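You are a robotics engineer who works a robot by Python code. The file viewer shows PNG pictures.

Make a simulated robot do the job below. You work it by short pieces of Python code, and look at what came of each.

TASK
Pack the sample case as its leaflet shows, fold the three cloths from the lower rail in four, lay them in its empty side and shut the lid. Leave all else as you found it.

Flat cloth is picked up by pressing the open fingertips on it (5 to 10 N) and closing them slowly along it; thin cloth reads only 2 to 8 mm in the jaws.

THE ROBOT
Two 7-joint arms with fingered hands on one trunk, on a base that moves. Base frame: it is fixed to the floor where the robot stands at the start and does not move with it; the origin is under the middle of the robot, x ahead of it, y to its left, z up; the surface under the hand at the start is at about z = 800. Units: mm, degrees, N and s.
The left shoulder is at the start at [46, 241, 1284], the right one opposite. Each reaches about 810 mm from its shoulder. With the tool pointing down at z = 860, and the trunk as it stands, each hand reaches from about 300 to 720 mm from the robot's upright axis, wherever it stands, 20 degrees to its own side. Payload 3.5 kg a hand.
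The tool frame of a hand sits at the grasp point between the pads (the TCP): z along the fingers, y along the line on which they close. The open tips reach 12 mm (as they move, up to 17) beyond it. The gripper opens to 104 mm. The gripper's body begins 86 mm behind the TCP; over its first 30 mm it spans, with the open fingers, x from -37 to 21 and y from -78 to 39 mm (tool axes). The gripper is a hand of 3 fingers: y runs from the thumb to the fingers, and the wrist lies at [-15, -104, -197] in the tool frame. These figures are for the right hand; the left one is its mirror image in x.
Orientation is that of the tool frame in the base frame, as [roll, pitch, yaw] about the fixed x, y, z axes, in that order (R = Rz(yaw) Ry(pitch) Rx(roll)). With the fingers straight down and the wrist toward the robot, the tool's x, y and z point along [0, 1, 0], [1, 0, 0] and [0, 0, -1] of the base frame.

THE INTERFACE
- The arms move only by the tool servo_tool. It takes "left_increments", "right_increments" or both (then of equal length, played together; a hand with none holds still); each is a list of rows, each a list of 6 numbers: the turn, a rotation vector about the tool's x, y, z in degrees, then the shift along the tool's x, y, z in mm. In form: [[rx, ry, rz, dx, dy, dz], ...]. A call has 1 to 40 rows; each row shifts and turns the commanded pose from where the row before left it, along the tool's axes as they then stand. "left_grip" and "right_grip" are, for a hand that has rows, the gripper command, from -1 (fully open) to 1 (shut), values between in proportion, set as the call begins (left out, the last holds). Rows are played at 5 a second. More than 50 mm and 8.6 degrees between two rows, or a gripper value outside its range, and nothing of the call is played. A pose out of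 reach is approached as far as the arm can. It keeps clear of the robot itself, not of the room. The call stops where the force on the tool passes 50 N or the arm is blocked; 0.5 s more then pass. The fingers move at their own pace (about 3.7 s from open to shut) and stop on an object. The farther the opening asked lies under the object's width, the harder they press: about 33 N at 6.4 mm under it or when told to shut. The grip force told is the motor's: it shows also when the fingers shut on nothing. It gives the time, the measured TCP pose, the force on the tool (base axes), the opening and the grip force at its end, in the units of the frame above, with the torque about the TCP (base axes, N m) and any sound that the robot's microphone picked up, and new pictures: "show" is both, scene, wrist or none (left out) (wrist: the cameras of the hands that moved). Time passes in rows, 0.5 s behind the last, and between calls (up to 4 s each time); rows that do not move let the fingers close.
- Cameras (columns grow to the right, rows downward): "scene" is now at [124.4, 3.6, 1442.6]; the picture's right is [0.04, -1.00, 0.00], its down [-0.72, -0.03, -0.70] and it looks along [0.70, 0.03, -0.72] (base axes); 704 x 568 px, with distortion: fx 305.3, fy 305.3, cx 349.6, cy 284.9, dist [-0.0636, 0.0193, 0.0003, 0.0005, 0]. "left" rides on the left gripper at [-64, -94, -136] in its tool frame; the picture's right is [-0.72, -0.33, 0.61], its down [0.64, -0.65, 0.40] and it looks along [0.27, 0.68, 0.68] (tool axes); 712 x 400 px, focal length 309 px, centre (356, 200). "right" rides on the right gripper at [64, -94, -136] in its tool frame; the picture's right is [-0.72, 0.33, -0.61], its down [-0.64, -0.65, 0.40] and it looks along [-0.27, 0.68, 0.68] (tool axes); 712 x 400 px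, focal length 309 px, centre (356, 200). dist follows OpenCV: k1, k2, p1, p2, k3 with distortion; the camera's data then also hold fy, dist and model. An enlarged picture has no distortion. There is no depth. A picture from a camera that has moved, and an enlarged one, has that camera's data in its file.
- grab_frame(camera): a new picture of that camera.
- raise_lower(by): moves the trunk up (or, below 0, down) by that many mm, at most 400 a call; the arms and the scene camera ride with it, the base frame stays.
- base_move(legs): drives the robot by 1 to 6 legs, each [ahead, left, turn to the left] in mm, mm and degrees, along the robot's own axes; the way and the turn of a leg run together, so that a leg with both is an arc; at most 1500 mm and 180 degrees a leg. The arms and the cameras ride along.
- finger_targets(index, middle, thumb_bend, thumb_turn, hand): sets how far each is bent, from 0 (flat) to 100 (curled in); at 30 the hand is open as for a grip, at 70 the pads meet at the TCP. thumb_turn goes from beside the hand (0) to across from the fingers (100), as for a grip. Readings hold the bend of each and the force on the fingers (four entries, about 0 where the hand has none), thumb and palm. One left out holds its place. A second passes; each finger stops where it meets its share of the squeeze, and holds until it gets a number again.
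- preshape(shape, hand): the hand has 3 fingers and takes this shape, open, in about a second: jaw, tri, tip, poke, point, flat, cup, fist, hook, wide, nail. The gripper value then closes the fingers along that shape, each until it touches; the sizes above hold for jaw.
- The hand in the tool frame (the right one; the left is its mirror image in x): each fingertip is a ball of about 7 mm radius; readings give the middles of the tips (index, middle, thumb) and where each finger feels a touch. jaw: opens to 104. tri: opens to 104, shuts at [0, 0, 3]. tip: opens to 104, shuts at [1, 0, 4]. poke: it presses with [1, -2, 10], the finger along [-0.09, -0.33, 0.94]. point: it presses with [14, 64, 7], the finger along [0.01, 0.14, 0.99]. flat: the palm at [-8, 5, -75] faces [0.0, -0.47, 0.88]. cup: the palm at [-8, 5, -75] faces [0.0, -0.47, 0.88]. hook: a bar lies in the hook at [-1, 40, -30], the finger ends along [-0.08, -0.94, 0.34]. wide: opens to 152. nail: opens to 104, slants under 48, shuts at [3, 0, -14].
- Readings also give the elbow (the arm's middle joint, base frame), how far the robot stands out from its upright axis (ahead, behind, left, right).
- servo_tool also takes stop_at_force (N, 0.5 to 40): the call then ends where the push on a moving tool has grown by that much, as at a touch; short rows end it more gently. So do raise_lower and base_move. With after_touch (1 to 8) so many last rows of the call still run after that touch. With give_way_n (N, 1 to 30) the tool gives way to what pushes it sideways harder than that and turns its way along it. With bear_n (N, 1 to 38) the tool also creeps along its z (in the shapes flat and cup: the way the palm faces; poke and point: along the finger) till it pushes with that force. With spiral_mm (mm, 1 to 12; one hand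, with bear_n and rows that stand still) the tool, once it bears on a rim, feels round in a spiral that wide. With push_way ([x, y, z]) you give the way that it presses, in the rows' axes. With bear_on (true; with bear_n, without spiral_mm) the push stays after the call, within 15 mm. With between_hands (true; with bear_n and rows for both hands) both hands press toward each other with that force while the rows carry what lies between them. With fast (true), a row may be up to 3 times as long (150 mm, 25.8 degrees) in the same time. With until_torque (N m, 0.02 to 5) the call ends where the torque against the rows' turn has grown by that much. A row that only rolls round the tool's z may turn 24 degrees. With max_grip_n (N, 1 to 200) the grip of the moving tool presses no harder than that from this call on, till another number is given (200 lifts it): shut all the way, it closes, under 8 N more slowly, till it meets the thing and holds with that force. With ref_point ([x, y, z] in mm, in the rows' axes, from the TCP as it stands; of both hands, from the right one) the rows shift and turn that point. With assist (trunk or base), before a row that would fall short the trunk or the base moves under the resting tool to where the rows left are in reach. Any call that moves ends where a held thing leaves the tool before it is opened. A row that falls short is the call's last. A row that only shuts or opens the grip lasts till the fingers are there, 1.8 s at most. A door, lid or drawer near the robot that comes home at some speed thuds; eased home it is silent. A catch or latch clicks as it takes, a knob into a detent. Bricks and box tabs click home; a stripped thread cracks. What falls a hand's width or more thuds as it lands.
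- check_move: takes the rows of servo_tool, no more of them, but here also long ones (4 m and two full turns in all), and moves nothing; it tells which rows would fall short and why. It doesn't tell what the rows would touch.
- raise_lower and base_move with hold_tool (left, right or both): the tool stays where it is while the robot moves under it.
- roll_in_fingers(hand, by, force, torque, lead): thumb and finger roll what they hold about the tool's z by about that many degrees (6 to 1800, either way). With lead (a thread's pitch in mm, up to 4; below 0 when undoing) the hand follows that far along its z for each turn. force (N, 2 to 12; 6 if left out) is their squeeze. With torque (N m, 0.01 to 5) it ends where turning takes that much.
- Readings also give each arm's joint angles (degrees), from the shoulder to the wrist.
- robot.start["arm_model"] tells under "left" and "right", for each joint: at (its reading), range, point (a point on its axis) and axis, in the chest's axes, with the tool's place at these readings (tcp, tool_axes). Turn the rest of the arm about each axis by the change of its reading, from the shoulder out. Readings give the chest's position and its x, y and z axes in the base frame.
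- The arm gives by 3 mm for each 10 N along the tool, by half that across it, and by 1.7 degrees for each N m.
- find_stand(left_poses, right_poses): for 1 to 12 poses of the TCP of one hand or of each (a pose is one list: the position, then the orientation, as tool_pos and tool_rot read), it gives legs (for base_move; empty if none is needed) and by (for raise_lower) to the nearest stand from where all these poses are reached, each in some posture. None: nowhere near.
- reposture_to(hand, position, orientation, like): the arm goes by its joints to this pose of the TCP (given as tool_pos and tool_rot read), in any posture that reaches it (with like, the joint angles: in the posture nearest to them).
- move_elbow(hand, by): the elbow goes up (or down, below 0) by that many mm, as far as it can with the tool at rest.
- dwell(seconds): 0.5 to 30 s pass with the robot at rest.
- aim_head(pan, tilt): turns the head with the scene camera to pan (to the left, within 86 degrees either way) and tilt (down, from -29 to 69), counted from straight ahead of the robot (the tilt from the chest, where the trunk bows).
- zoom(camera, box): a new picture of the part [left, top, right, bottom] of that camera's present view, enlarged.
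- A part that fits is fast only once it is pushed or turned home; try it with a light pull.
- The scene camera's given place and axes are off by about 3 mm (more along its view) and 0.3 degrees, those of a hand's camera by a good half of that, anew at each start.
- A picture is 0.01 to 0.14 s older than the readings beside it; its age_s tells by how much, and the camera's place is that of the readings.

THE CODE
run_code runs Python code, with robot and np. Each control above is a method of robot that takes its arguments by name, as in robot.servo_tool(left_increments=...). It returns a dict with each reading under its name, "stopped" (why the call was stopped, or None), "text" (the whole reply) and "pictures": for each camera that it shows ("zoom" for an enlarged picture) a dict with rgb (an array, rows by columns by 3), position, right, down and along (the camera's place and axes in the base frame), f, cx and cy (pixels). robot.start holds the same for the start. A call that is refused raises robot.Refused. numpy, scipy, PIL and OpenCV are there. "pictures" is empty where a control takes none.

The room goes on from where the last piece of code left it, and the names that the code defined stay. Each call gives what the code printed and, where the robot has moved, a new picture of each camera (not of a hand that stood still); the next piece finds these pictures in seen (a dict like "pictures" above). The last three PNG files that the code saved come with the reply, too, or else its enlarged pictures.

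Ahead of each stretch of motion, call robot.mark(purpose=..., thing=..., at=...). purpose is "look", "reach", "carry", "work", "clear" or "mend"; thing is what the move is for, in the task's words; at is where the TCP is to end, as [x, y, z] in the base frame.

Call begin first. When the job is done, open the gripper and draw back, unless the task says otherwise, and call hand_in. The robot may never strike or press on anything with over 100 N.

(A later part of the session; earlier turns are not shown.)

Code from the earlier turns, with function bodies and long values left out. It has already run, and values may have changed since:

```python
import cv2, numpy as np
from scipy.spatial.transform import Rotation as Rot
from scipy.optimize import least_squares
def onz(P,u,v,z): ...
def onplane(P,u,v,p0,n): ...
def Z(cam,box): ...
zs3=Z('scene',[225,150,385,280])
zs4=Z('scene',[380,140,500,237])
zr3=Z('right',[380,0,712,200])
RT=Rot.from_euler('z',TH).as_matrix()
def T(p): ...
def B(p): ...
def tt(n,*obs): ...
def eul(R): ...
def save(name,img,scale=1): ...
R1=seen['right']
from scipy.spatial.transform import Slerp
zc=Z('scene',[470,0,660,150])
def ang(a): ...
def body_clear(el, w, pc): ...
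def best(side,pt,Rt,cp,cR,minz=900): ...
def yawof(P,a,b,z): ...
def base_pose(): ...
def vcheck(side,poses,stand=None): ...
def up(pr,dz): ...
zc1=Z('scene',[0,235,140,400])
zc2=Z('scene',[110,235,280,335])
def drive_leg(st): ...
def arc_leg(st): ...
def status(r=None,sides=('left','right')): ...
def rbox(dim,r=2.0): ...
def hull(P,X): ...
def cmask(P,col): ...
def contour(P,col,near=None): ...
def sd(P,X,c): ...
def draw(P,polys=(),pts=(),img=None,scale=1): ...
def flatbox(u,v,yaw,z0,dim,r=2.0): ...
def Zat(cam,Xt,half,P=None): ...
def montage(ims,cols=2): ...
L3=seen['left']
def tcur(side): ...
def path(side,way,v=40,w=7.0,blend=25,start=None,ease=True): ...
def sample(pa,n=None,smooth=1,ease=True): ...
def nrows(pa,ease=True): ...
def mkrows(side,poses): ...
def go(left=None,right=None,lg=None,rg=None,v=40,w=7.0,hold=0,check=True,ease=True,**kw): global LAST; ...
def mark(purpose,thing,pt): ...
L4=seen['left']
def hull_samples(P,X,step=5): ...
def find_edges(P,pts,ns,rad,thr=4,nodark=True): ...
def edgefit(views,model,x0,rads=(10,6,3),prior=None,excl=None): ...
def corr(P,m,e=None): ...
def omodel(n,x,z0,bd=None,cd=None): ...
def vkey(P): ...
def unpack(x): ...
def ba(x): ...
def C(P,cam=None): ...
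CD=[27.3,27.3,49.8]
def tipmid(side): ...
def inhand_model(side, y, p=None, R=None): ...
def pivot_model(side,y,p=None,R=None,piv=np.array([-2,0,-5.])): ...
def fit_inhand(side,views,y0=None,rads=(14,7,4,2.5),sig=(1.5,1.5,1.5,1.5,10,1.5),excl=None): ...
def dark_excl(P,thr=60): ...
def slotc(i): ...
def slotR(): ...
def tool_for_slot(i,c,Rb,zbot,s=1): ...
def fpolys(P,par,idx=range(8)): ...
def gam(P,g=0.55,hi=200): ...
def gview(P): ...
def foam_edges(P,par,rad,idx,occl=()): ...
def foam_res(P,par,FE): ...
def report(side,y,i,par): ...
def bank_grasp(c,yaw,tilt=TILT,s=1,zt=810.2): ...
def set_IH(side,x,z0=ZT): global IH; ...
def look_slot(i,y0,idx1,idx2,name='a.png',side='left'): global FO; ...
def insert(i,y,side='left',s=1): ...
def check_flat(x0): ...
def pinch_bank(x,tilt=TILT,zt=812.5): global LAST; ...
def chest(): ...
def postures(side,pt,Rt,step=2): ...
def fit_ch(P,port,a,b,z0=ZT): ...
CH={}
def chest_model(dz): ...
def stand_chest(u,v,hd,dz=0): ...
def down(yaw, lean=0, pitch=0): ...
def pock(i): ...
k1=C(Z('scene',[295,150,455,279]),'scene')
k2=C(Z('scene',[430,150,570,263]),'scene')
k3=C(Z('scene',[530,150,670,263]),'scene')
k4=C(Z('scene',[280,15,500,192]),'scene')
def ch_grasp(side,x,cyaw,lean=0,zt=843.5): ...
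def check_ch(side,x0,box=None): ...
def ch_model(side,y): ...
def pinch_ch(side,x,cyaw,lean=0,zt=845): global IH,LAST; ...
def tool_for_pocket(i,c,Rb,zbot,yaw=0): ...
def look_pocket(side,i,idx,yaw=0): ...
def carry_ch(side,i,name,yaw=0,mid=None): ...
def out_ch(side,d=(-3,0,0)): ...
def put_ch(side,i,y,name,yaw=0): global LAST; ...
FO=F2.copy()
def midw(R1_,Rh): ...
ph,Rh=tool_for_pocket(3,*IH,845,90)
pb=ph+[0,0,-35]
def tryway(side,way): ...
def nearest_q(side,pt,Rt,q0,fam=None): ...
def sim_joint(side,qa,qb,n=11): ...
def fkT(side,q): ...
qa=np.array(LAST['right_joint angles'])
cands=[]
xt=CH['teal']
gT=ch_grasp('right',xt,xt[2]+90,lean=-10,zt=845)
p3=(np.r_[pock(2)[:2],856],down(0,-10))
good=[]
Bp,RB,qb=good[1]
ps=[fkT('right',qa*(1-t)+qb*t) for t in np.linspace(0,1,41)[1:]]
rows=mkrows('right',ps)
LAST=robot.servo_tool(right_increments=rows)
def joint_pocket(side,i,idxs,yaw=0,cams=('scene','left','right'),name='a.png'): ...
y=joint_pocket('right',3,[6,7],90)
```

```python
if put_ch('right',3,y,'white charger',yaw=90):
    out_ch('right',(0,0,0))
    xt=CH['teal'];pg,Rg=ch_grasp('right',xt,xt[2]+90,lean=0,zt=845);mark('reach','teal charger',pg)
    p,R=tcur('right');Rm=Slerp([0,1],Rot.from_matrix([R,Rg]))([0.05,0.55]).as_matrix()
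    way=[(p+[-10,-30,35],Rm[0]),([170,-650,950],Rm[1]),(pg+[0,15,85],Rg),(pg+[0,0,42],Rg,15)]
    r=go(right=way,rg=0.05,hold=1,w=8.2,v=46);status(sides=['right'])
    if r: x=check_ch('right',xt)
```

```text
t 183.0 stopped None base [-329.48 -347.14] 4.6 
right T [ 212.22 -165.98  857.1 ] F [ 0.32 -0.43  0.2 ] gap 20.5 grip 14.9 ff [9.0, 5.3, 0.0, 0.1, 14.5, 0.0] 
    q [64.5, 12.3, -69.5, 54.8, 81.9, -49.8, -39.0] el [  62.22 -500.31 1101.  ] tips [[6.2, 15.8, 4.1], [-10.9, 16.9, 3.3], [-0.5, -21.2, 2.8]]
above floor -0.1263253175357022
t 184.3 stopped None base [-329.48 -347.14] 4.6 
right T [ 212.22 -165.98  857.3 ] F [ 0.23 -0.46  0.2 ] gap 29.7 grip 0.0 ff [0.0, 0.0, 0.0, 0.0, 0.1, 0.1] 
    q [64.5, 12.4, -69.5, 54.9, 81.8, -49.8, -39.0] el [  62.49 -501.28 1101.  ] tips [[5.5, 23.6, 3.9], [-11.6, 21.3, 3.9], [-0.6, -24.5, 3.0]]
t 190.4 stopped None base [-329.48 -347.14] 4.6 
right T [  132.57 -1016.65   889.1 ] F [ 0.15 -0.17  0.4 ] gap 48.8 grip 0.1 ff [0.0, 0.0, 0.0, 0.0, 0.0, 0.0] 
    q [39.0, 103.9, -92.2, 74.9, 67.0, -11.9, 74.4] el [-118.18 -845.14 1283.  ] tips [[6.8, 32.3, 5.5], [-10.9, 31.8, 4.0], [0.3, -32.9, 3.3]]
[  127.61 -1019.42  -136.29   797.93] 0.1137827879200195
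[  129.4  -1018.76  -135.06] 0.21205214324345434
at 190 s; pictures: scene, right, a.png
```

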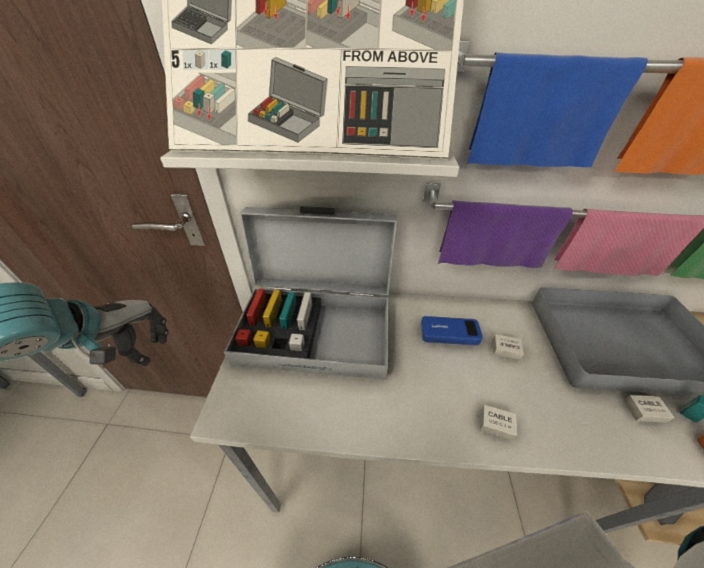

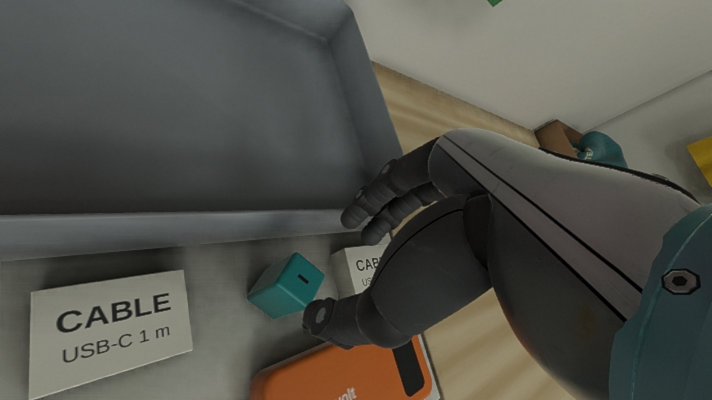

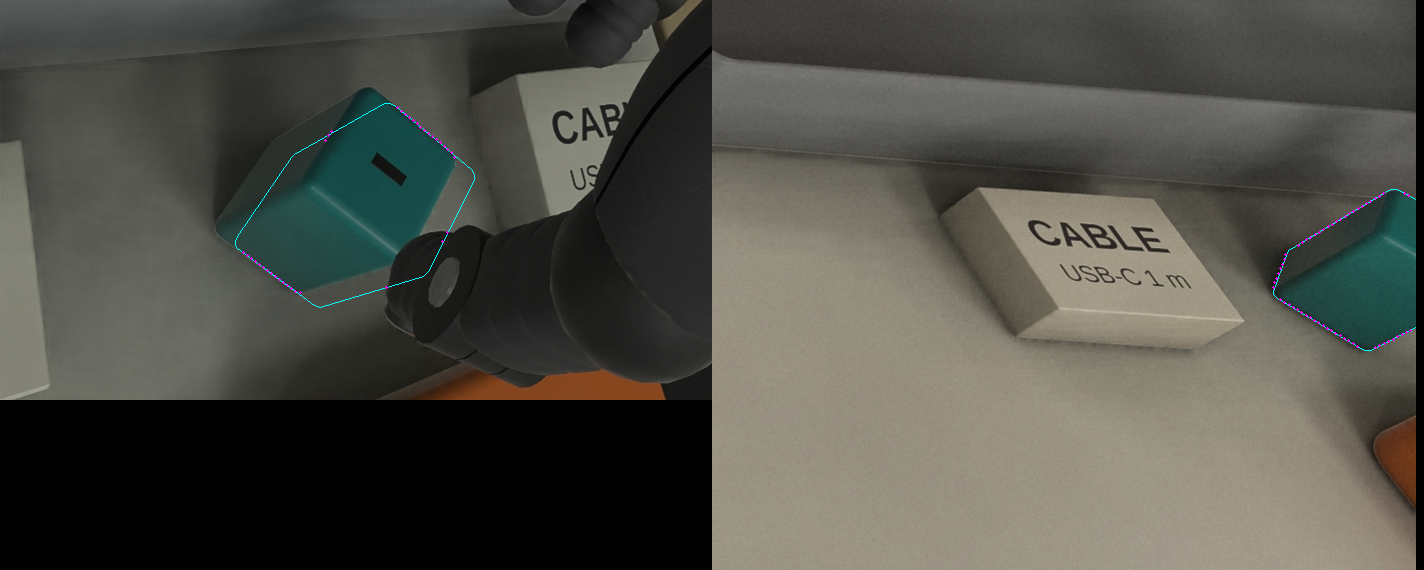

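```python
b1=C(Zat('right',[xt[0],xt[1],828],45))
c0=T(onz(b1,388,169,850.6));print(c0)
x,E,m=edgefit([b1],lambda x:flatbox(x[0],x[1],x[2],x[3],CD),[c0[0],c0[1],-135,800.6],rads=(7,4,3),prior=lambda x:[(x[3]-800.6)/0.3]);print(x,m)
save('a.png',draw(b1,[hull(b1,flatbox(*x,CD))[0]],E,img=gam(b1)))
print(T(onz(b1,100,65,800.8)),T(onz(b1,500,25,800.8)), eul(tcur('right')[1]),eul(Rg))
for p in [(100,214),(300,208)]: print(T(onz(C(seen['right'],'right'),*p,857)))
```

```text
[  131.48 -1013.67   850.6 ]
[  131.89 -1014.9   -136.36   798.54] 0.40719431622957103
[ 173.4  -976.21  800.8 ] [  175.08 -1094.69   800.8 ] [-179.9    0.1   45.8] [180.     0.    45.48]
[ 176.03 -914.38  857.  ]
[  177.65 -1019.26   857.  ]
at 190 s; pictures: a.png
```

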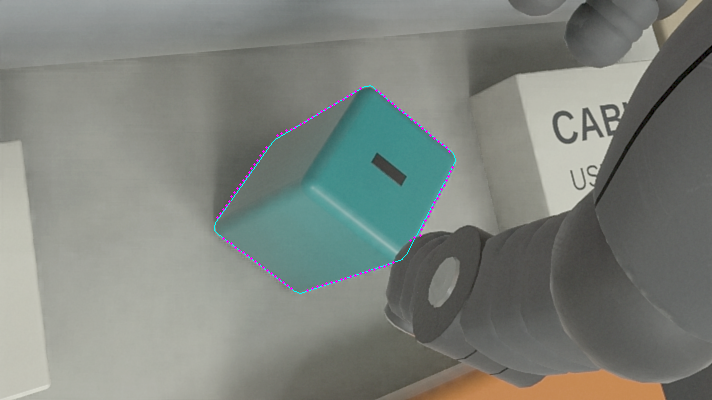

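```python
x=np.array([131.4,-1014.8,-136,800.3]);pg,Rg=ch_grasp('right',x,x[2]+90,zt=845)
go(right=[(pg+[0,0,22],Rg,8)],rg=0.24);status(sides=['right'])
pinch_ch('right',x,x[2]+90)
t=LAST['right_touch']
def midt(R1_,Rh): return [([170,-600,950],Slerp([0,1],Rot.from_matrix([R1_,Rh]))([0.6]).as_matrix()[0])]
if all(t) and 25<(t[0][1]+t[1][1])/2-t[2][1]<30 and carry_ch('right',2,'teal charger',mid=midt): y=joint_pocket('right',2,[4,5,6,7],0)
```

```text
t 191.6 stopped None base [-329.48 -347.14] 4.6 
right T [  133.35 -1013.85   866.4 ] F [-0.19 -0.05  0.1 ] gap 39.4 grip 0.1 ff [0.1, 0.1, 0.1, 0.1, 0.0, 0.0] 
    q [43.0, 100.6, -97.0, 73.1, 57.2, -12.5, 85.7] el [-112.13 -844.52 1267.  ] tips [[6.4, 25.7, 4.1], [-10.8, 26.8, 3.7], [0.0, -26.8, 2.9]]
t 194.9 stopped None base [-329.48 -347.14] 4.6 
right T [  133.08 -1013.61   845.  ] F [0.38 0.52 0.1 ] gap 24.1 grip 15.1 ff [7.6, 5.4, 0.1, 0.0, 13.2, 0.1] 
    q [45.0, 97.2, -101.5, 70.0, 50.6, -10.9, 93.5] el [-103.18 -843.11 1251.  ] tips [[5.6, 18.0, 4.3], [-10.8, 18.2, 4.5], [-0.5, -19.2, 2.3]]
[[7.0, 13.9, 3.5], [-11.3, 12.7, 3.8], [0.1, -14.1, 3.2]]
[-2.07 -0.31 19.8 ]
t 201.3 stopped None base [-329.48 -347.14] 4.6 
right T [ 215.79 -126.75  885.3 ] F [0.17 0.15 0.1 ] gap 22.7 grip 14.9 ff [8.5, 5.0, 0.0, 0.0, 13.6, 0.1] 
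    q [72.5, -5.5, -86.2, 54.6, 30.2, -78.5, 88.6] el [  40.75 -406.66 1133.  ] tips [[5.6, 18.0, 4.3], [-10.8, 18.2, 4.5], [0.8, -19.5, 2.9]]
scene [-0.17 -0.6  -1.08 -0.    0.05 -0.01] 10
left [-1.57  0.18 -0.85 -0.08 -0.01 -0.13] 7
right [ 1.15 -0.67 -1.65  0.02 -0.04 -0.11] 9
[ 0.69  0.81 -0.21  0.4   0.83  1.63] 0.3746810090286772 [58, 105]
bottom - pocket [2.77 1.47 4.82] rot [ 0.74  0.19 -1.8 ]
at 201 s; pictures: scene, right, a.png
```

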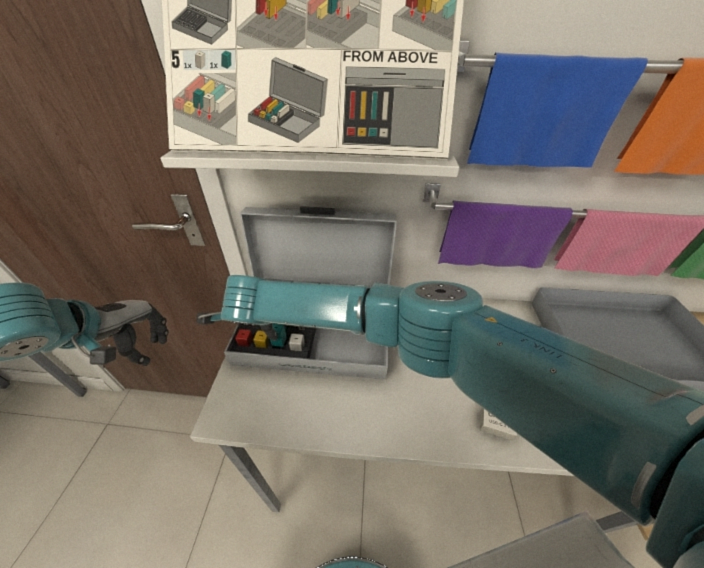

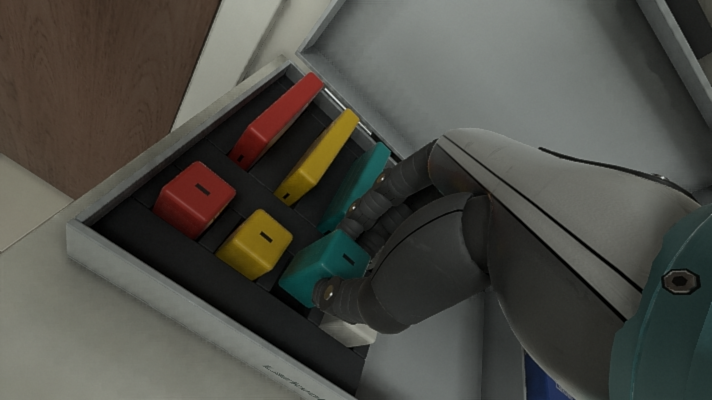

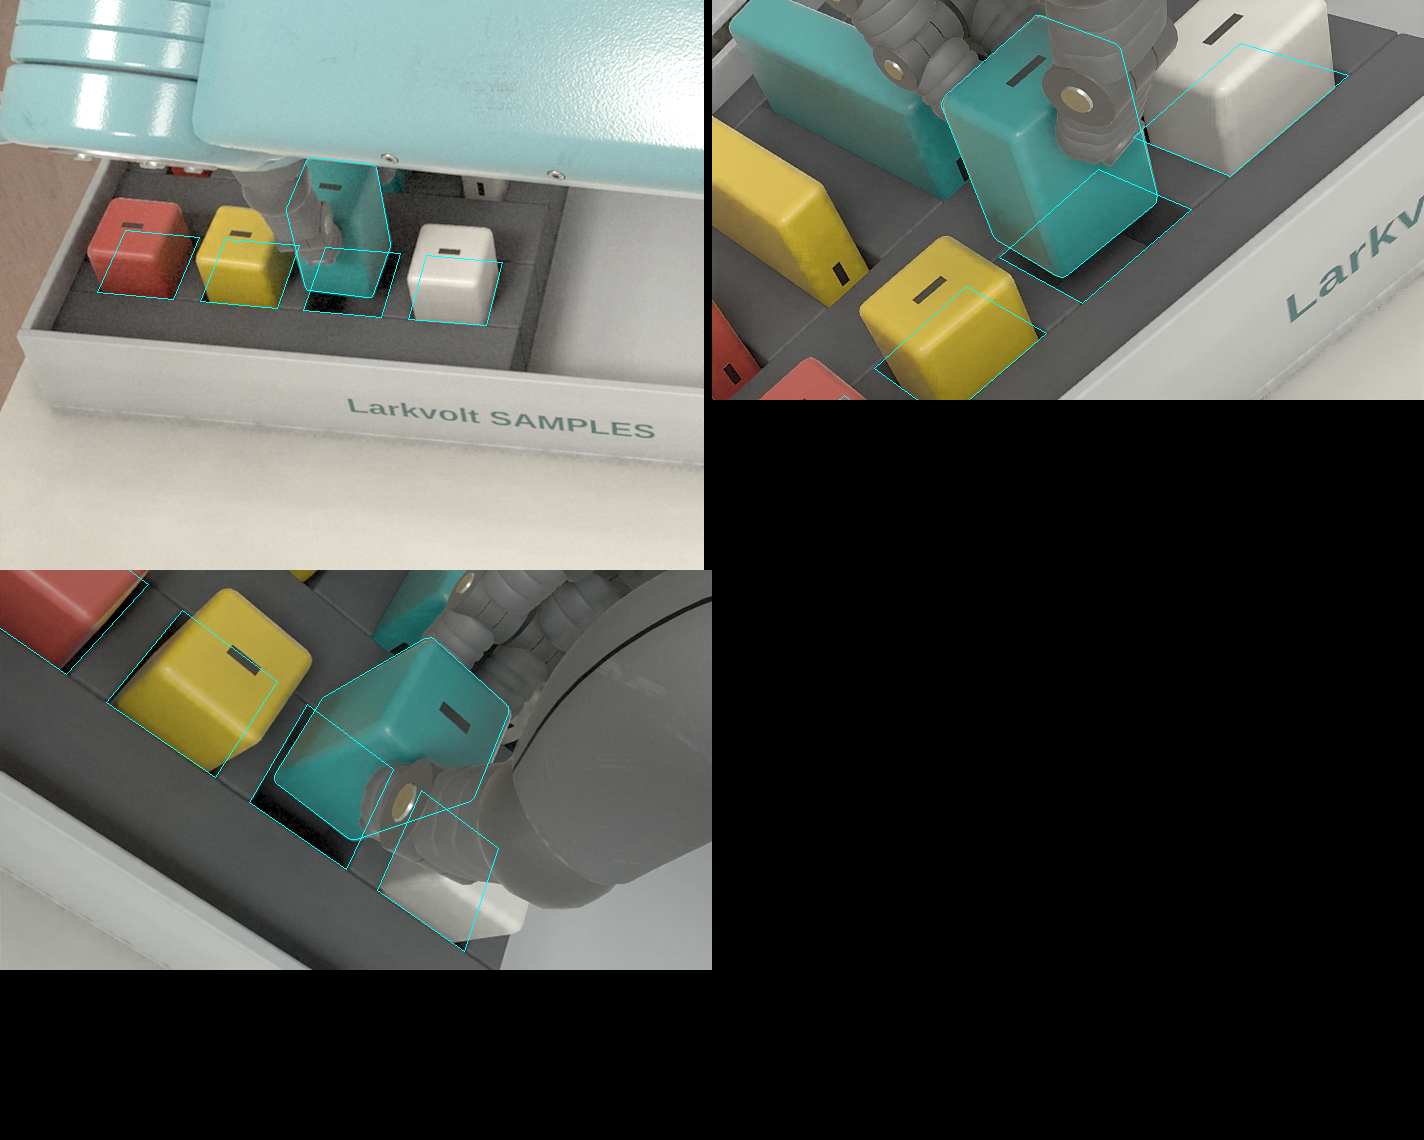

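```python
if put_ch('right',2,y,'teal charger'):
    out_ch('right',(-1.5,0,0));status(sides=['right'])
    zz=C(Zat('left',[240,-105,850],80));save('a.png',gam(zz,0.7))
```

```text
t 203.1 stopped None base [-329.48 -347.14] 4.6 
right T [ 213.42 -127.92  856.3 ] F [-0.34  0.11 -0.1 ] gap 22.7 grip 14.6 ff [8.6, 5.0, 0.1, 0.0, 13.6, 0.0] 
    q [69.8, -6.8, -87.4, 50.6, 28.4, -74.4, 87.4] el [  32.42 -402.72 1121.  ] tips [[5.6, 18.0, 4.3], [-10.8, 18.2, 4.5], [0.8, -19.5, 2.9]]
above floor 1.1092500024235505
t 204.5 stopped None base [-329.48 -347.14] 4.6 
right T [ 213.42 -127.92  856.3 ] F [0.19 0.05 0.6 ] gap 30.2 grip 0.1 ff [0.0, 0.0, 0.0, 0.1, 0.0, 0.0] 
    q [69.8, -6.8, -87.4, 50.7, 28.3, -74.4, 87.4] el [  32.42 -402.72 1120.  ] tips [[6.4, 22.6, 4.2], [-10.7, 22.9, 4.2], [0.1, -23.8, 3.1]]
t 205.5 stopped None base [-329.48 -347.14] 4.6 
right T [ 212.11 -128.07  888.9 ] F [0.41 0.01 0.  ] gap 30.4 grip 0.0 ff [0.1, 0.0, 0.0, 0.0, 0.0, 0.0] 
    q [72.2, -4.6, -85.4, 57.0, 29.4, -79.5, 86.9] el [  43.03 -411.22 1132.  ] tips [[6.4, 22.6, 4.2], [-10.7, 22.9, 4.2], [0.1, -23.8, 3.1]]
at 206 s; pictures: scene, right, a.png
```

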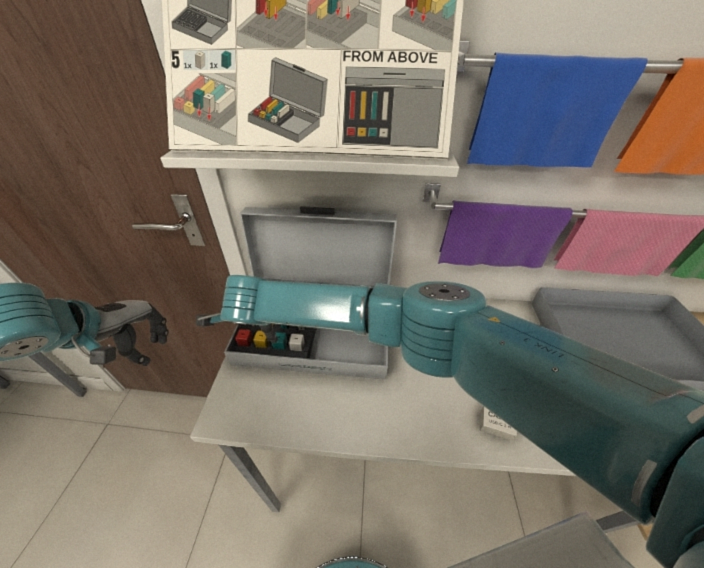

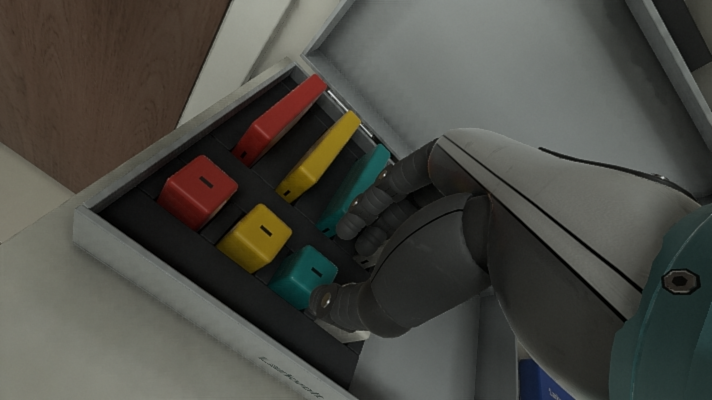

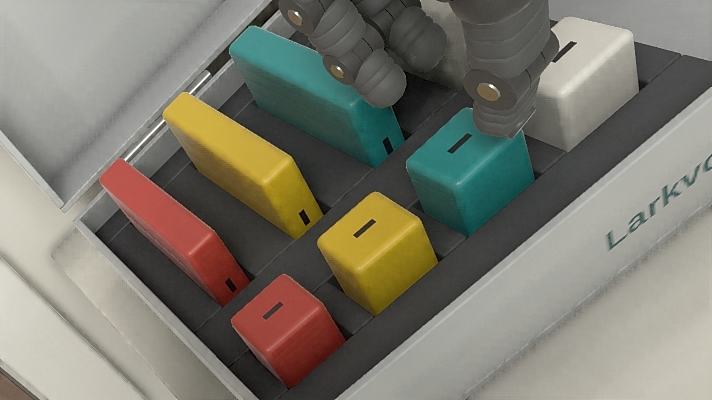

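```python
m1=C(Z('scene',[415,165,595,310]),'scene');m2=C(Z('scene',[545,175,704,303]),'scene')
save('a.png',montage([k1['rgb'],m1['rgb'],k2['rgb'],m2['rgb']]))
print(T(k1['position']),T(m1['position']))
```

```text
[-263.03 -431.38 1281.02] [-200.08 -324.98 1412.06]
at 206 s; pictures: a.png
```

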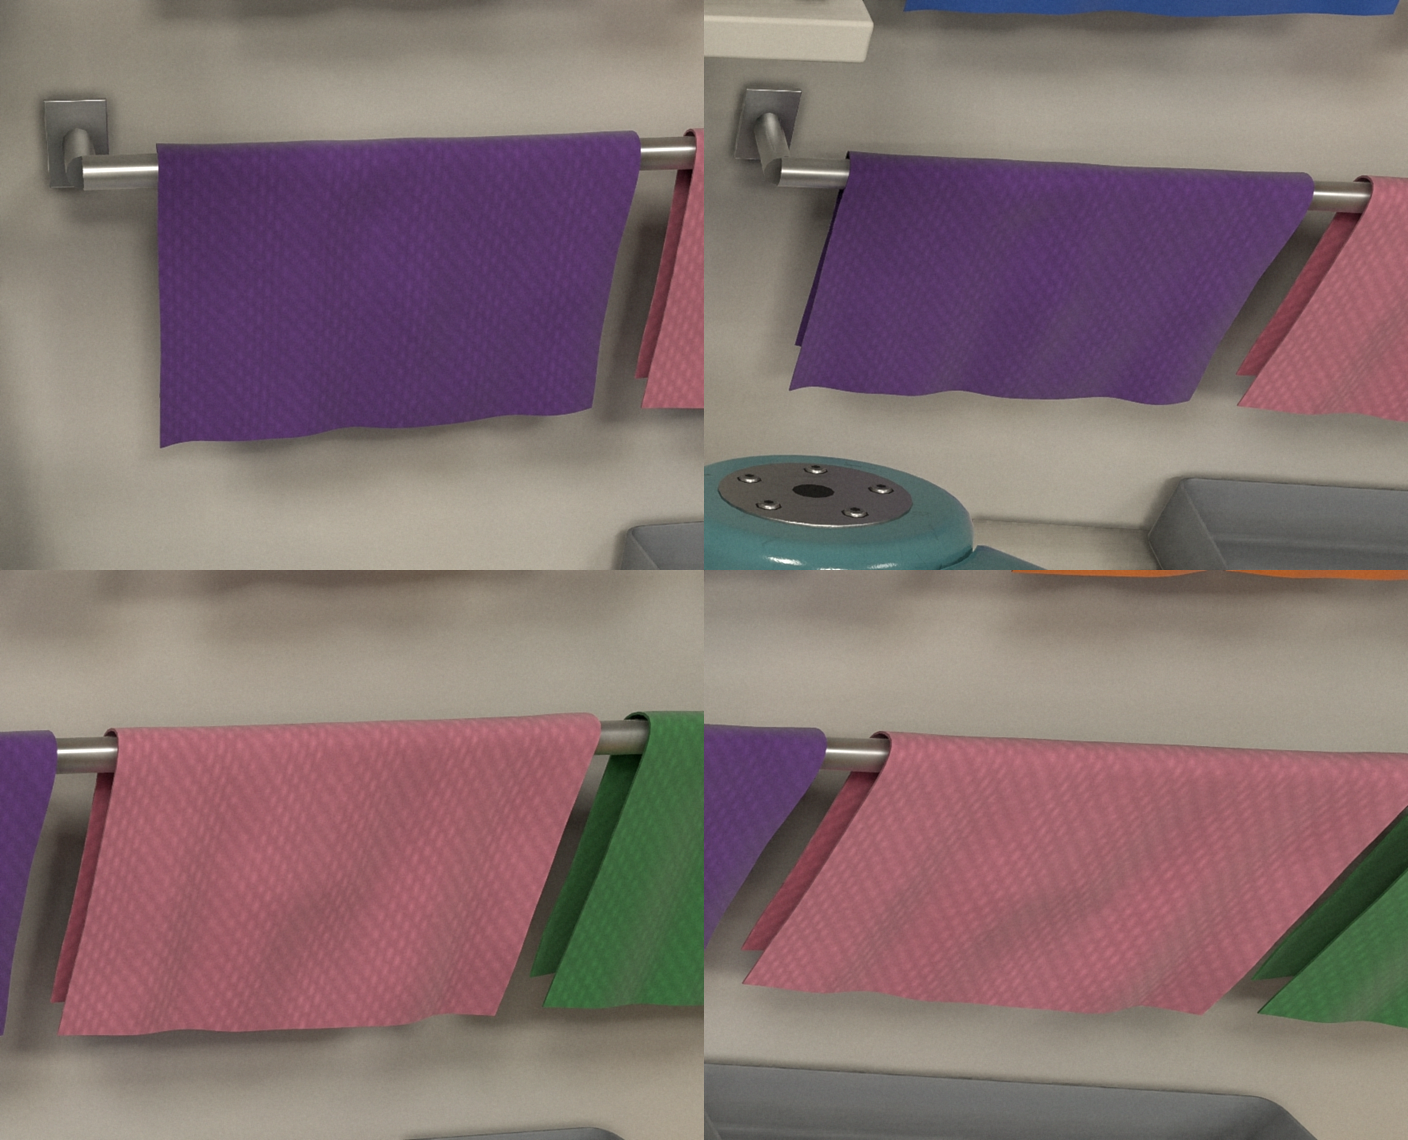

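```python
L3c=C(L3,'left');R1c=C(R1,'right');zcc=C(zc,'scene');zc1c=C(zc1,'scene');zc2c=C(zc2,'scene');zs4c=C(zs4,'scene');zs3c=C(zs3,'scene');zr3c=C(zr3,'right');L4c=C(L4,'left')
tt('purple BL front',(k1,160,447),(m1,85,390),(R1c,516,133),(zcc,40,234))
tt('purple BL back',(m1,91,345),(zcc,49,178))
tt('purple TL top',(k1,157,144),(m1,145,152),(R1c,643,61))
tt('purple BR front',(k1,593,407),(m1,485,401),(L3c,221,102),(zcc,458,221))
tt('pink BL front',(k1,641,408),(m1,533,405),(L3c,234,83),(zcc,508,225),(k2,59,464),(m2,38,413))
tt('pink BL back',(k1,637,378),(m1,533,375),(zcc,511,190),(k2,51,431),(m2,39,380))
tt('pink TL top',(k2,110,158),(m2,179,161),(zc2c,58,267),(zc1c,459,157))
tt('pink BR front',(k2,496,445),(m2,499,444),(zc2c,411,381))
tt('green BL front',(k2,543,437),(m2,553,444),(zc2c,435,365),(k3,50,437))
tt('green BL back',(k2,531,406),(m2,547,410),(zc2c,419,351),(k3,37,407))
tt('green TL top',(k2,637,141),(zc2c,411,188),(k3,142,152),(zs4c,240,288))
tt('green BR front',(k3,428,420),(zc2c,619,297),(zs4c,477,453))
tt('plate TL',(k1,44,100),(m1,42,89),(zr3c,279,205),(zs3c,107,269))
tt('plate TR',(k1,106,99),(m1,97,90),(zr3c,301,234),(zs3c,156,262))
tt('blue BL',(k4,174,411),(m1,200,11),(zr3c,407,230),(zs3c,209,177))
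tt('shelf',(m1,163,61),(zr3c,413,181),(zs3c,188,211))
```

```text
purple BL front [ 374.67 -484.32  969.42] [0.3, 0.9, 2.2, 1.7]
purple BL back [ 392.88 -486.78  991.39] [0.1, 0.1]
purple TL top [ 399.41 -489.74 1119.63] [1.3, 1.8, 1.4]
purple BR front [ 374.16 -723.61  978.25] [1.3, 1.0, 2.4, 1.1]
pink BL front [ 377.61 -755.42  974.77] [0.8, 0.6, 2.0, 1.7, 0.5, 0.5]
pink BL back [ 392.7  -756.46  986.73] [1.2, 0.3, 1.1, 0.7, 0.5]
pink TL top [ 396.51 -763.01 1119.93] [1.0, 1.5, 1.4, 0.8]
pink BR front [  382.58 -1004.54   967.66] [1.3, 2.2, 3.5]
green BL front [  377.15 -1026.05   974.13] [1.0, 1.1, 3.1, 1.1]
green BL back [  394.2  -1027.25   984.46] [1.3, 1.1, 3.2, 0.8]
green TL top [  385.81 -1026.83  1123.17] [0.7, 1.1, 0.6, 0.8]
green BR front [  382.44 -1273.81   967.09] [1.4, 1.7, 0.8]
plate TL [ 448.6  -436.4  1131.02] [1.5, 1.3, 2.8, 0.8]
plate TR [ 447.4  -467.68 1131.43] [1.0, 1.7, 2.7, 0.7]
blue BL [ 382.03 -494.21 1202.5 ] [1.4, 1.8, 2.7, 0.2]
shelf [ 240.35 -443.3  1233.66] [2.3, 1.3, 1.1]
at 206 s; pictures: none, as the robot has not moved
```

```python
RAIL=np.array([390.,0,1108.])
def rail_pose(v,th=55,back=0):
    R=down(0,0,th);return np.array([RAIL[0],v,RAIL[2]])-R[:,2]*(3.5+back),R
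print(down(0,0,55))
def scores(st,dz,L,Rr):
    cp,cR=stand_chest(*st,dz);return [round(best('left',*x,cp,cR)[0]) for x in L],[round(best('right',*x,cp,cR)[0]) for x in Rr]
for dz in (80,140):
    print(dz,'rail',scores((-330,-607,-15.3),dz,[rail_pose(-512),([200,-512,1130],down(0,0,40))],[rail_pose(-703),([200,-703,1130],down(0,0,40))]))
    for st in [(-330,-400,-15.3),(-380,-400,-15.3),(-300,-330,-5),(-270,-280,0),(-270,-250,0)]:
        print(dz,st,'lay',scores(st,dz,[([150,-300,950],down(0,0,30)),([15,-300,820],down(0,0,30))],[([150,-493,950],down(0,0,30)),([15,-493,820],down(0,0,30))]),
          'pinch',scores(st,dz,[([40,-397,810],down(-90))],[([135,-397,810],down(90))]),'case',scores(st,dz,[([222,-350,950],down(-90)),([222,-235,825],down(-90))],[([317,-350,950],down(90)),([317,-235,825],down(90))]))
```

```text
[[ 0.    0.57  0.82]
 [ 1.    0.    0.  ]
 [ 0.    0.82 -0.57]]
80 rail ([50, 10], [50, 10])
80 (-330, -400, -15.3) lay ([9, -19], [9, -19]) pinch ([34], [47]) case ([48, 46], [-99, -99])
80 (-380, -400, -15.3) lay ([18, 6], [19, 6]) pinch ([45], [41]) case ([30, 19], [-99, -99])
80 (-300, -330, -5) lay ([21, -25], [-10, -1]) pinch ([31], [34]) case ([23, 36], [43, 3])
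80 (-270, -280, 0) lay ([4, -25], [-18, 3]) pinch ([17], [22]) case ([10, 26], [52, 47])
80 (-270, -250, 0) lay ([0, -25], [-17, 4]) pinch ([12], [23]) case ([3, 21], [51, 50])
140 rail ([47, 14], [47, 14])
140 (-330, -400, -15.3) lay ([18, -13], [19, -13]) pinch ([46], [41]) case ([43, 26], [-99, -99])
140 (-380, -400, -15.3) lay ([28, 12], [28, 12]) pinch ([47], [32]) case ([11, -99], [-99, -99])
140 (-300, -330, -5) lay ([28, -24], [2, -1]) pinch ([29], [46]) case ([18, 15], [30, -99])
140 (-270, -280, 0) lay ([13, -25], [-6, 16]) pinch ([16], [35]) case ([5, 17], [55, 28])
140 (-270, -250, 0) lay ([9, -25], [-5, 16]) pinch ([11], [35]) case ([-4, 10], [53, 32])
at 206 s; pictures: none, as the robot has not moved
```

```python
p,R=tcur('right');mark('clear','teal charger',[170,-160,960])
go(right=[(p+[-5,0,30],R),([170,-160,960],down(0,0,10))],rg=0.2)
SR=(-340,-607,-15.3);mark('reach','purple cloth',[340,-703,1145])
LAST=robot.base_move(legs=[arc_leg(SR)]);status()
LAST=robot.aim_head(pan=0,tilt=30)
```

```text
t 209.1 stopped None base [-342.43 -613.19] -15.5 
left T [ 193.27 -372.61  960.  ] F [-0.03  0.1  -0.3 ] gap 28.8 grip 0.0 ff [0.0, 0.0, 0.0, 0.0, 0.0, 0.1] 
    q [107.0, 52.5, -123.3, 105.1, 59.0, -35.4, 50.5] el [ -84.61 -145.48 1273.  ] tips [[-6.2, 22.4, 4.9], [11.3, 23.1, 3.8], [0.3, -23.4, 2.7]]
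right T [ 193.91 -606.11  959.2 ] F [-0.1  -0.03 -0.3 ] gap 38.9 grip 0.2 ff [0.1, 0.1, 0.0, 0.0, 0.0, 0.1] 
    q [75.8, 4.5, -88.0, 87.8, 24.3, -99.1, 99.1] el [   0.22 -845.92 1147.  ] tips [[6.2, 27.4, 3.9], [-10.9, 27.9, 3.7], [0.2, -28.9, 2.8]]
at 210 s; pictures: scene, right, left
```

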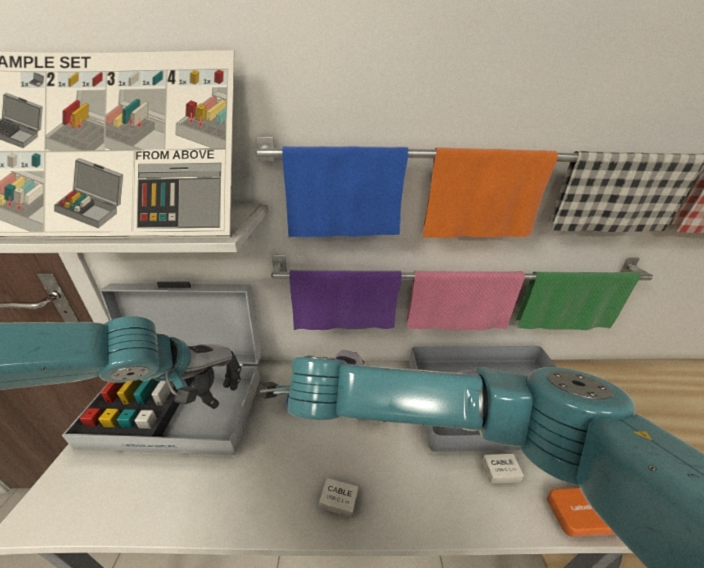

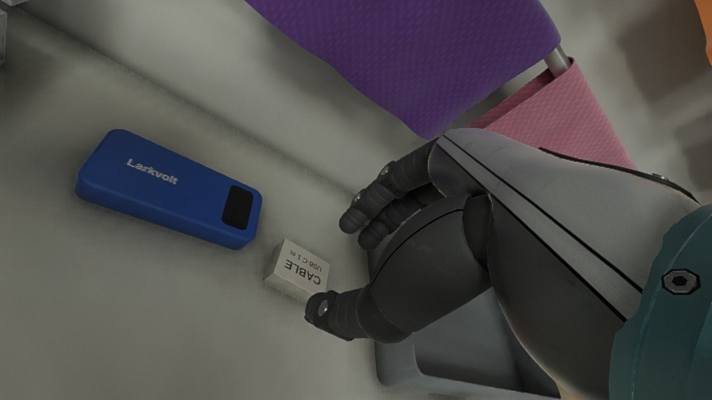

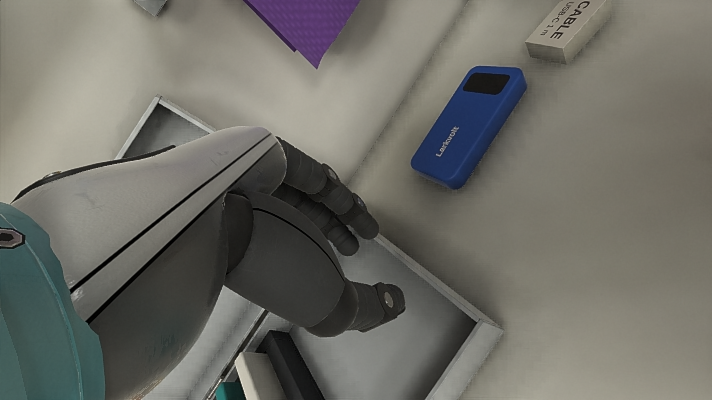

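```python
pl,Rl=rail_pose(-513,55,40);pr,Rr=rail_pose(-703,55,40);mark('reach','purple cloth',pl)
r=go(left=[([240,-490,1030],down(0,0,28)),(pl,Rl)],right=[([240,-695,1030],down(0,0,28)),(pr,Rr)],lg=0.2,rg=0.2,hold=1);status()
```

```text
t 212.8 stopped None base [-342.52 -613.63] -15.5 
left T [ 354.13 -513.04 1133.1 ] F [-2.49 -1.51 -2.7 ] gap 37.6 grip 0.0 ff [0.0, 0.0, 0.0, 0.0, 0.1, 0.1] 
    q [94.7, 25.6, -105.5, 91.4, -9.9, -67.6, 108.0] el [  -3.13 -265.22 1237.  ] tips [[-5.9, 28.6, 3.6], [9.9, 27.8, 4.3], [-0.4, -28.5, 2.5]]
right T [ 354.61 -703.15 1133.4 ] F [-1.36 -1.1  -5.2 ] gap 39.1 grip 0.0 ff [0.0, 0.1, 0.0, 0.1, 0.0, 0.0] 
    q [85.2, 25.9, -92.3, 90.7, -14.5, -66.3, 98.0] el [  -6.53 -957.67 1197.  ] tips [[6.2, 27.4, 3.9], [-10.9, 27.9, 3.7], [0.2, -28.9, 2.8]]
at 213 s; pictures: scene, right, left
```

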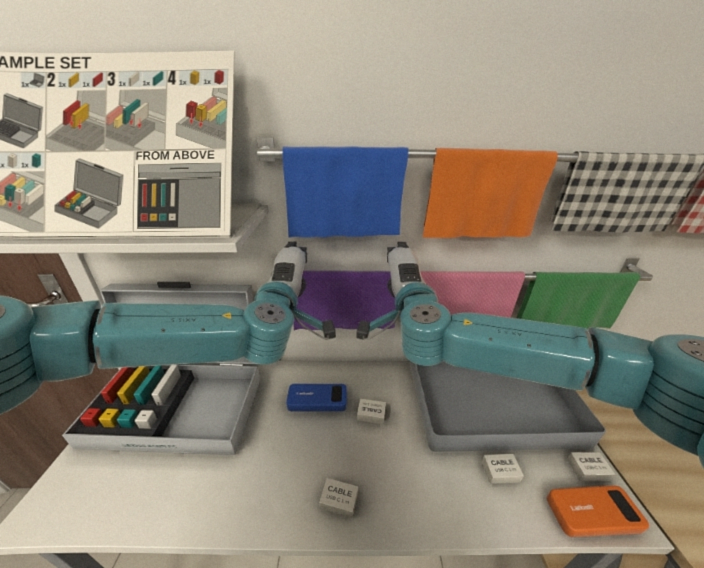

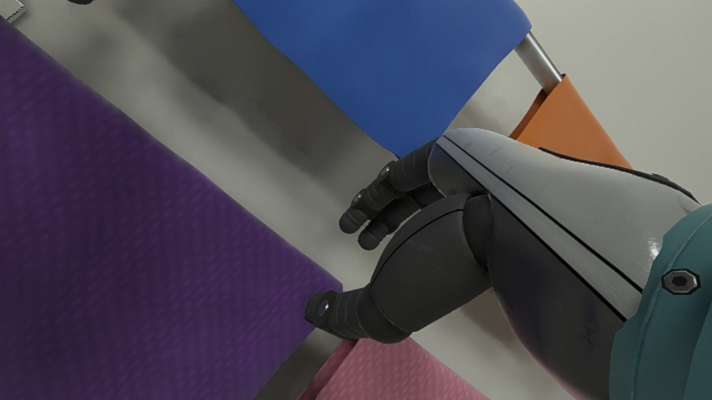

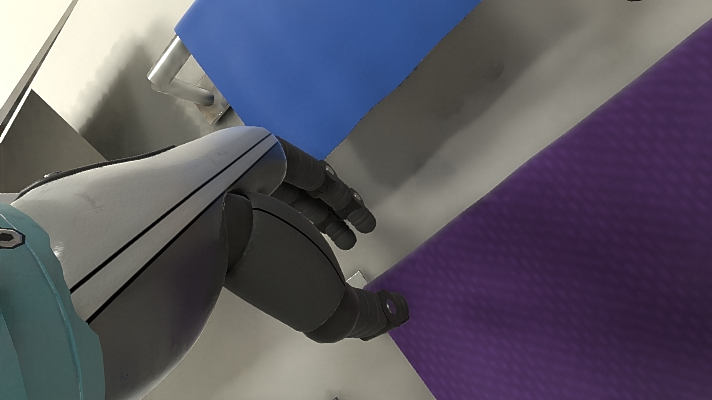

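```python
Lr=C(seen['left'],'left');Rr_=C(seen['right'],'right')
def onU(P,u,v,U): return T(onplane(P,u,v,B([U,0,0]),RT[:,0]))
print(T(Lr['position']),T(Rr_['position']))
for p in [(365,287),(450,223),(550,146),(700,26)]: print('L',onU(Lr,*p,390))
for p in [(342,285),(250,210),(130,117),(10,23)]: print('R',onU(Rr_,*p,390))
rz=C(Z('scene',[255,235,365,324]),'scene');rz2=C(Z('right',[270,270,420,400]),'right')
# rail centre lines in older views
for P,p,q in [(k1,(120,153.5),(120,188.5)),(k2,(85,167),(85,203)),(m1,(110,157),(110,187)),(m1,(635,181),(635,210))]:
    o=T(P['position']);a=onU(P,*p,390);b=onU(P,*q,390);print(o,(a+b)/2,(a-b)[2],'slope',((a+b)/2-o)[2]/((a+b)/2-o)[0])
```

```text
[ 188.8  -578.13 1135.77] [ 189.65 -640.26 1133.59]
L [ 390.   -485.89 1121.23]
L [ 390.   -558.35 1120.41]
L [ 390.   -628.58 1120.36]
L [ 390.   -712.51 1122.01]
R [ 390.   -727.69 1120.4 ]
R [ 390.   -648.85 1121.82]
R [ 390.   -568.56 1121.29]
R [ 390.   -504.48 1121.24]
[-263.03 -431.38 1281.02] [ 390.   -470.   1110.84] 16.70767076533184 slope -0.26058988803021715
[-263.03 -431.38 1281.02] [ 390.   -749.8  1110.59] 16.48981886082288 slope -0.2609831370652406
[-200.08 -324.98 1412.06] [ 390.   -472.81 1110.79] 18.024320766037135 slope -0.5105575147887985
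[-200.08 -324.98 1412.06] [ 390.   -752.5  1111.01] 16.95330599513295 slope -0.510183521757566
at 213 s; pictures: 402_zoom.png, 403_zoom.png
```

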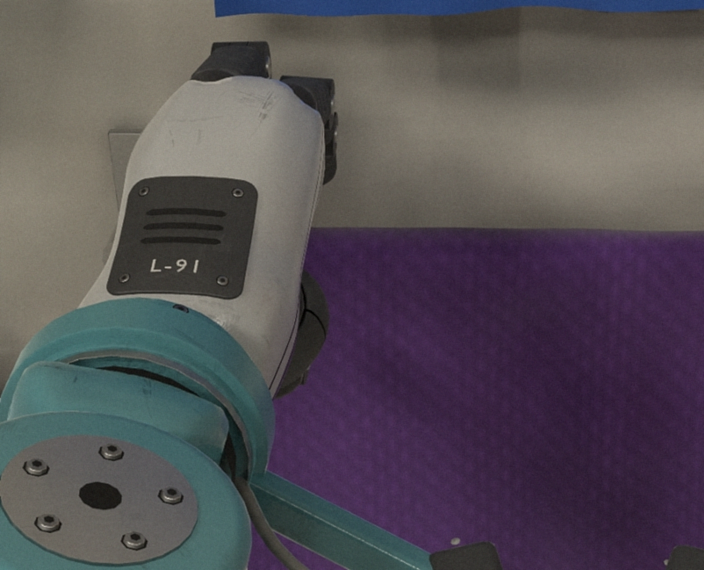

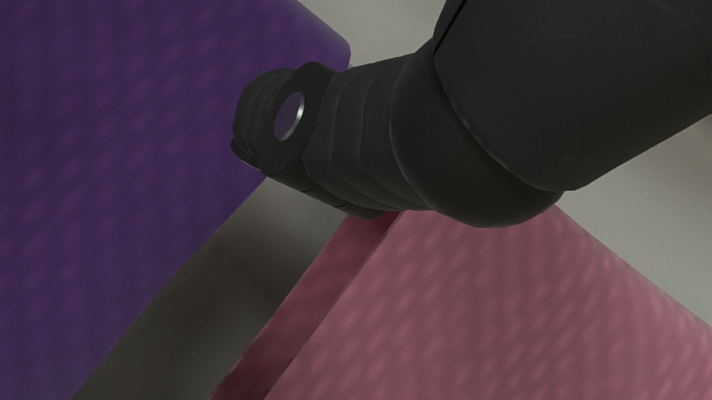

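```python
RAIL=np.array([390.,0,1110.8])
pl,Rl=rail_pose(-512,55,0);pr,Rr=rail_pose(-702.5,55,0)
go(left=[(pl,Rl,12)],right=[(pr,Rr,12)],stop_at_force=5)
LAST=robot.servo_tool(left_increments=[[0.]*6]*6,right_increments=[[0.]*6]*6,left_grip=1,right_grip=1,max_grip_n=4);status();print(LAST.get('left_touch'),LAST.get('right_touch'))
def hz(name='a.png',box=(250,150,480,400)):
    a=Z('left',box);b=Z('right',[712-box[2],box[1],712-box[0],box[3]]);save(name,montage([gam(a,0.7),gam(b,0.7)]));return a,b
_=hz(box=(270,190,520,380))
```

```text
t 217.8 stopped None base [-342.52 -613.63] -15.5 
left T [ 386.97 -511.83 1114.7 ] F [-2.64 -1.34  0.9 ] gap 9.5 grip 3.4 ff [0.0, 0.0, 0.0, 0.0, 0.1, 0.0] 
    q [91.8, 21.9, -104.8, 80.2, -12.6, -61.0, 110.2] el [   3.12 -284.25 1221.  ] tips [[-7.2, 12.6, 5.1], [10.6, 12.6, 4.4], [0.2, -19.4, 5.1]]
right T [ 386.32 -702.35 1113.6 ] F [-0.39  0.31 -2.1 ] gap 10.6 grip 4.4 ff [0.0, 0.0, 0.0, 0.0, 0.1, 0.1] 
    q [84.2, 21.8, -93.2, 79.6, -16.9, -59.9, 102.1] el [  -0.67 -937.4  1189.  ] tips [[6.8, 13.0, 4.7], [-11.0, 12.9, 5.3], [0.0, -17.8, 3.3]]
None None
at 218 s; pictures: scene, right, left, a.png
```

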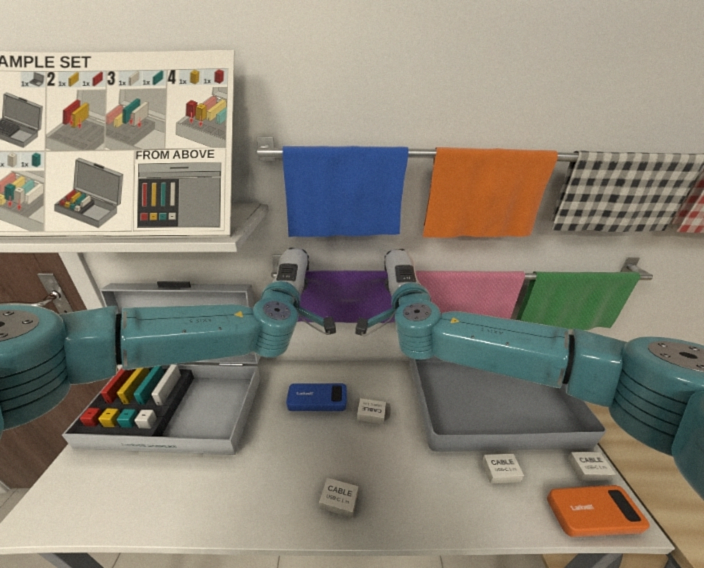

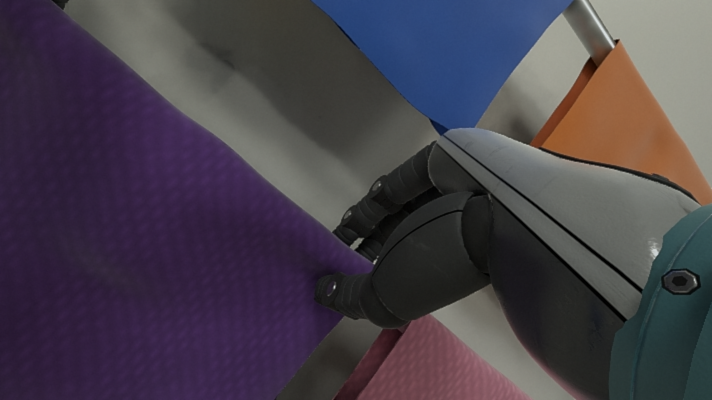

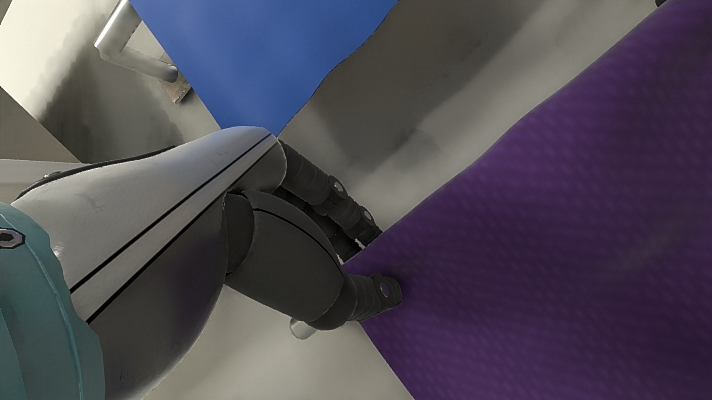

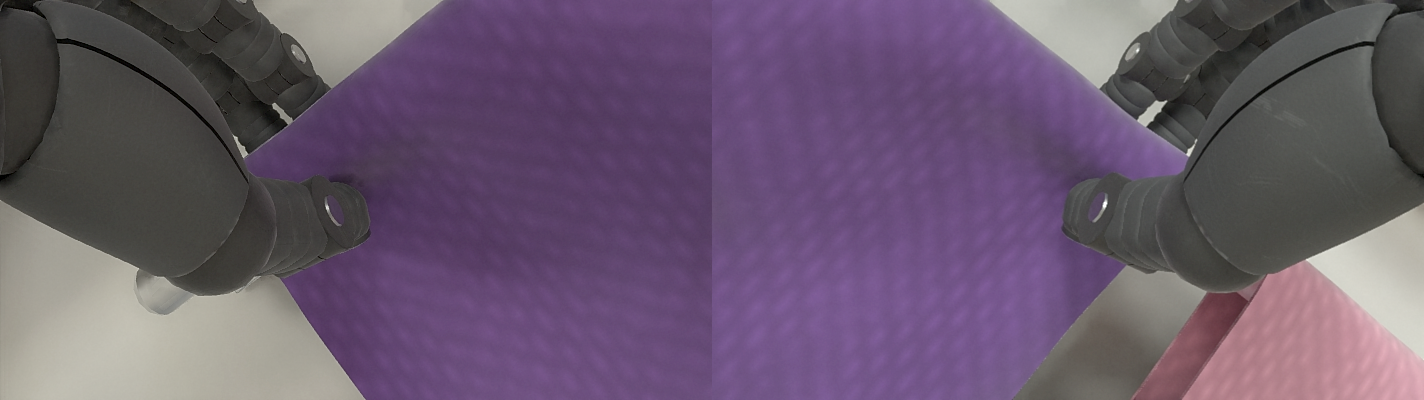

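```python
mark('work','purple cloth',rail_pose(-512,55,22)[0])
st=[2,2,2,2,1.5,1.5,1.2,1,1,1,1,1,1.5,2]
rows=[[0,0,0,0,0,-d] for d in st]
LAST=robot.servo_tool(left_increments=rows,right_increments=rows,max_grip_n=8);status()
_=hz(box=(270,190,520,380))
```

```text
t 221.0 stopped None base [-342.52 -613.63] -15.5 
left T [ 370.98 -512.47 1124.4 ] F [-1.06 -1.43 -2.4 ] gap 6.1 grip 8.1 ff [0.0, 0.1, 0.1, 0.1, 0.0, 0.0] 
    q [93.3, 23.9, -105.3, 85.9, -11.3, -64.1, 109.2] el [   0.21 -273.64 1230.  ] tips [[-5.7, 5.1, 2.4], [10.5, 8.1, 3.0], [0.3, -9.3, 2.8]]
right T [ 369.51 -702.29 1124.1 ] F [-1.04 -1.11 -5.  ] gap 7.9 grip 7.9 ff [0.0, 0.0, 0.0, 0.1, 0.0, 0.0] 
    q [84.4, 24.0, -92.4, 85.6, -15.7, -63.3, 99.9] el [  -3.82 -948.63 1193.  ] tips [[5.6, 6.8, 3.5], [-11.5, 7.4, 2.5], [0.0, -8.6, 1.6]]
at 221 s; pictures: scene, right, left, a.png
```

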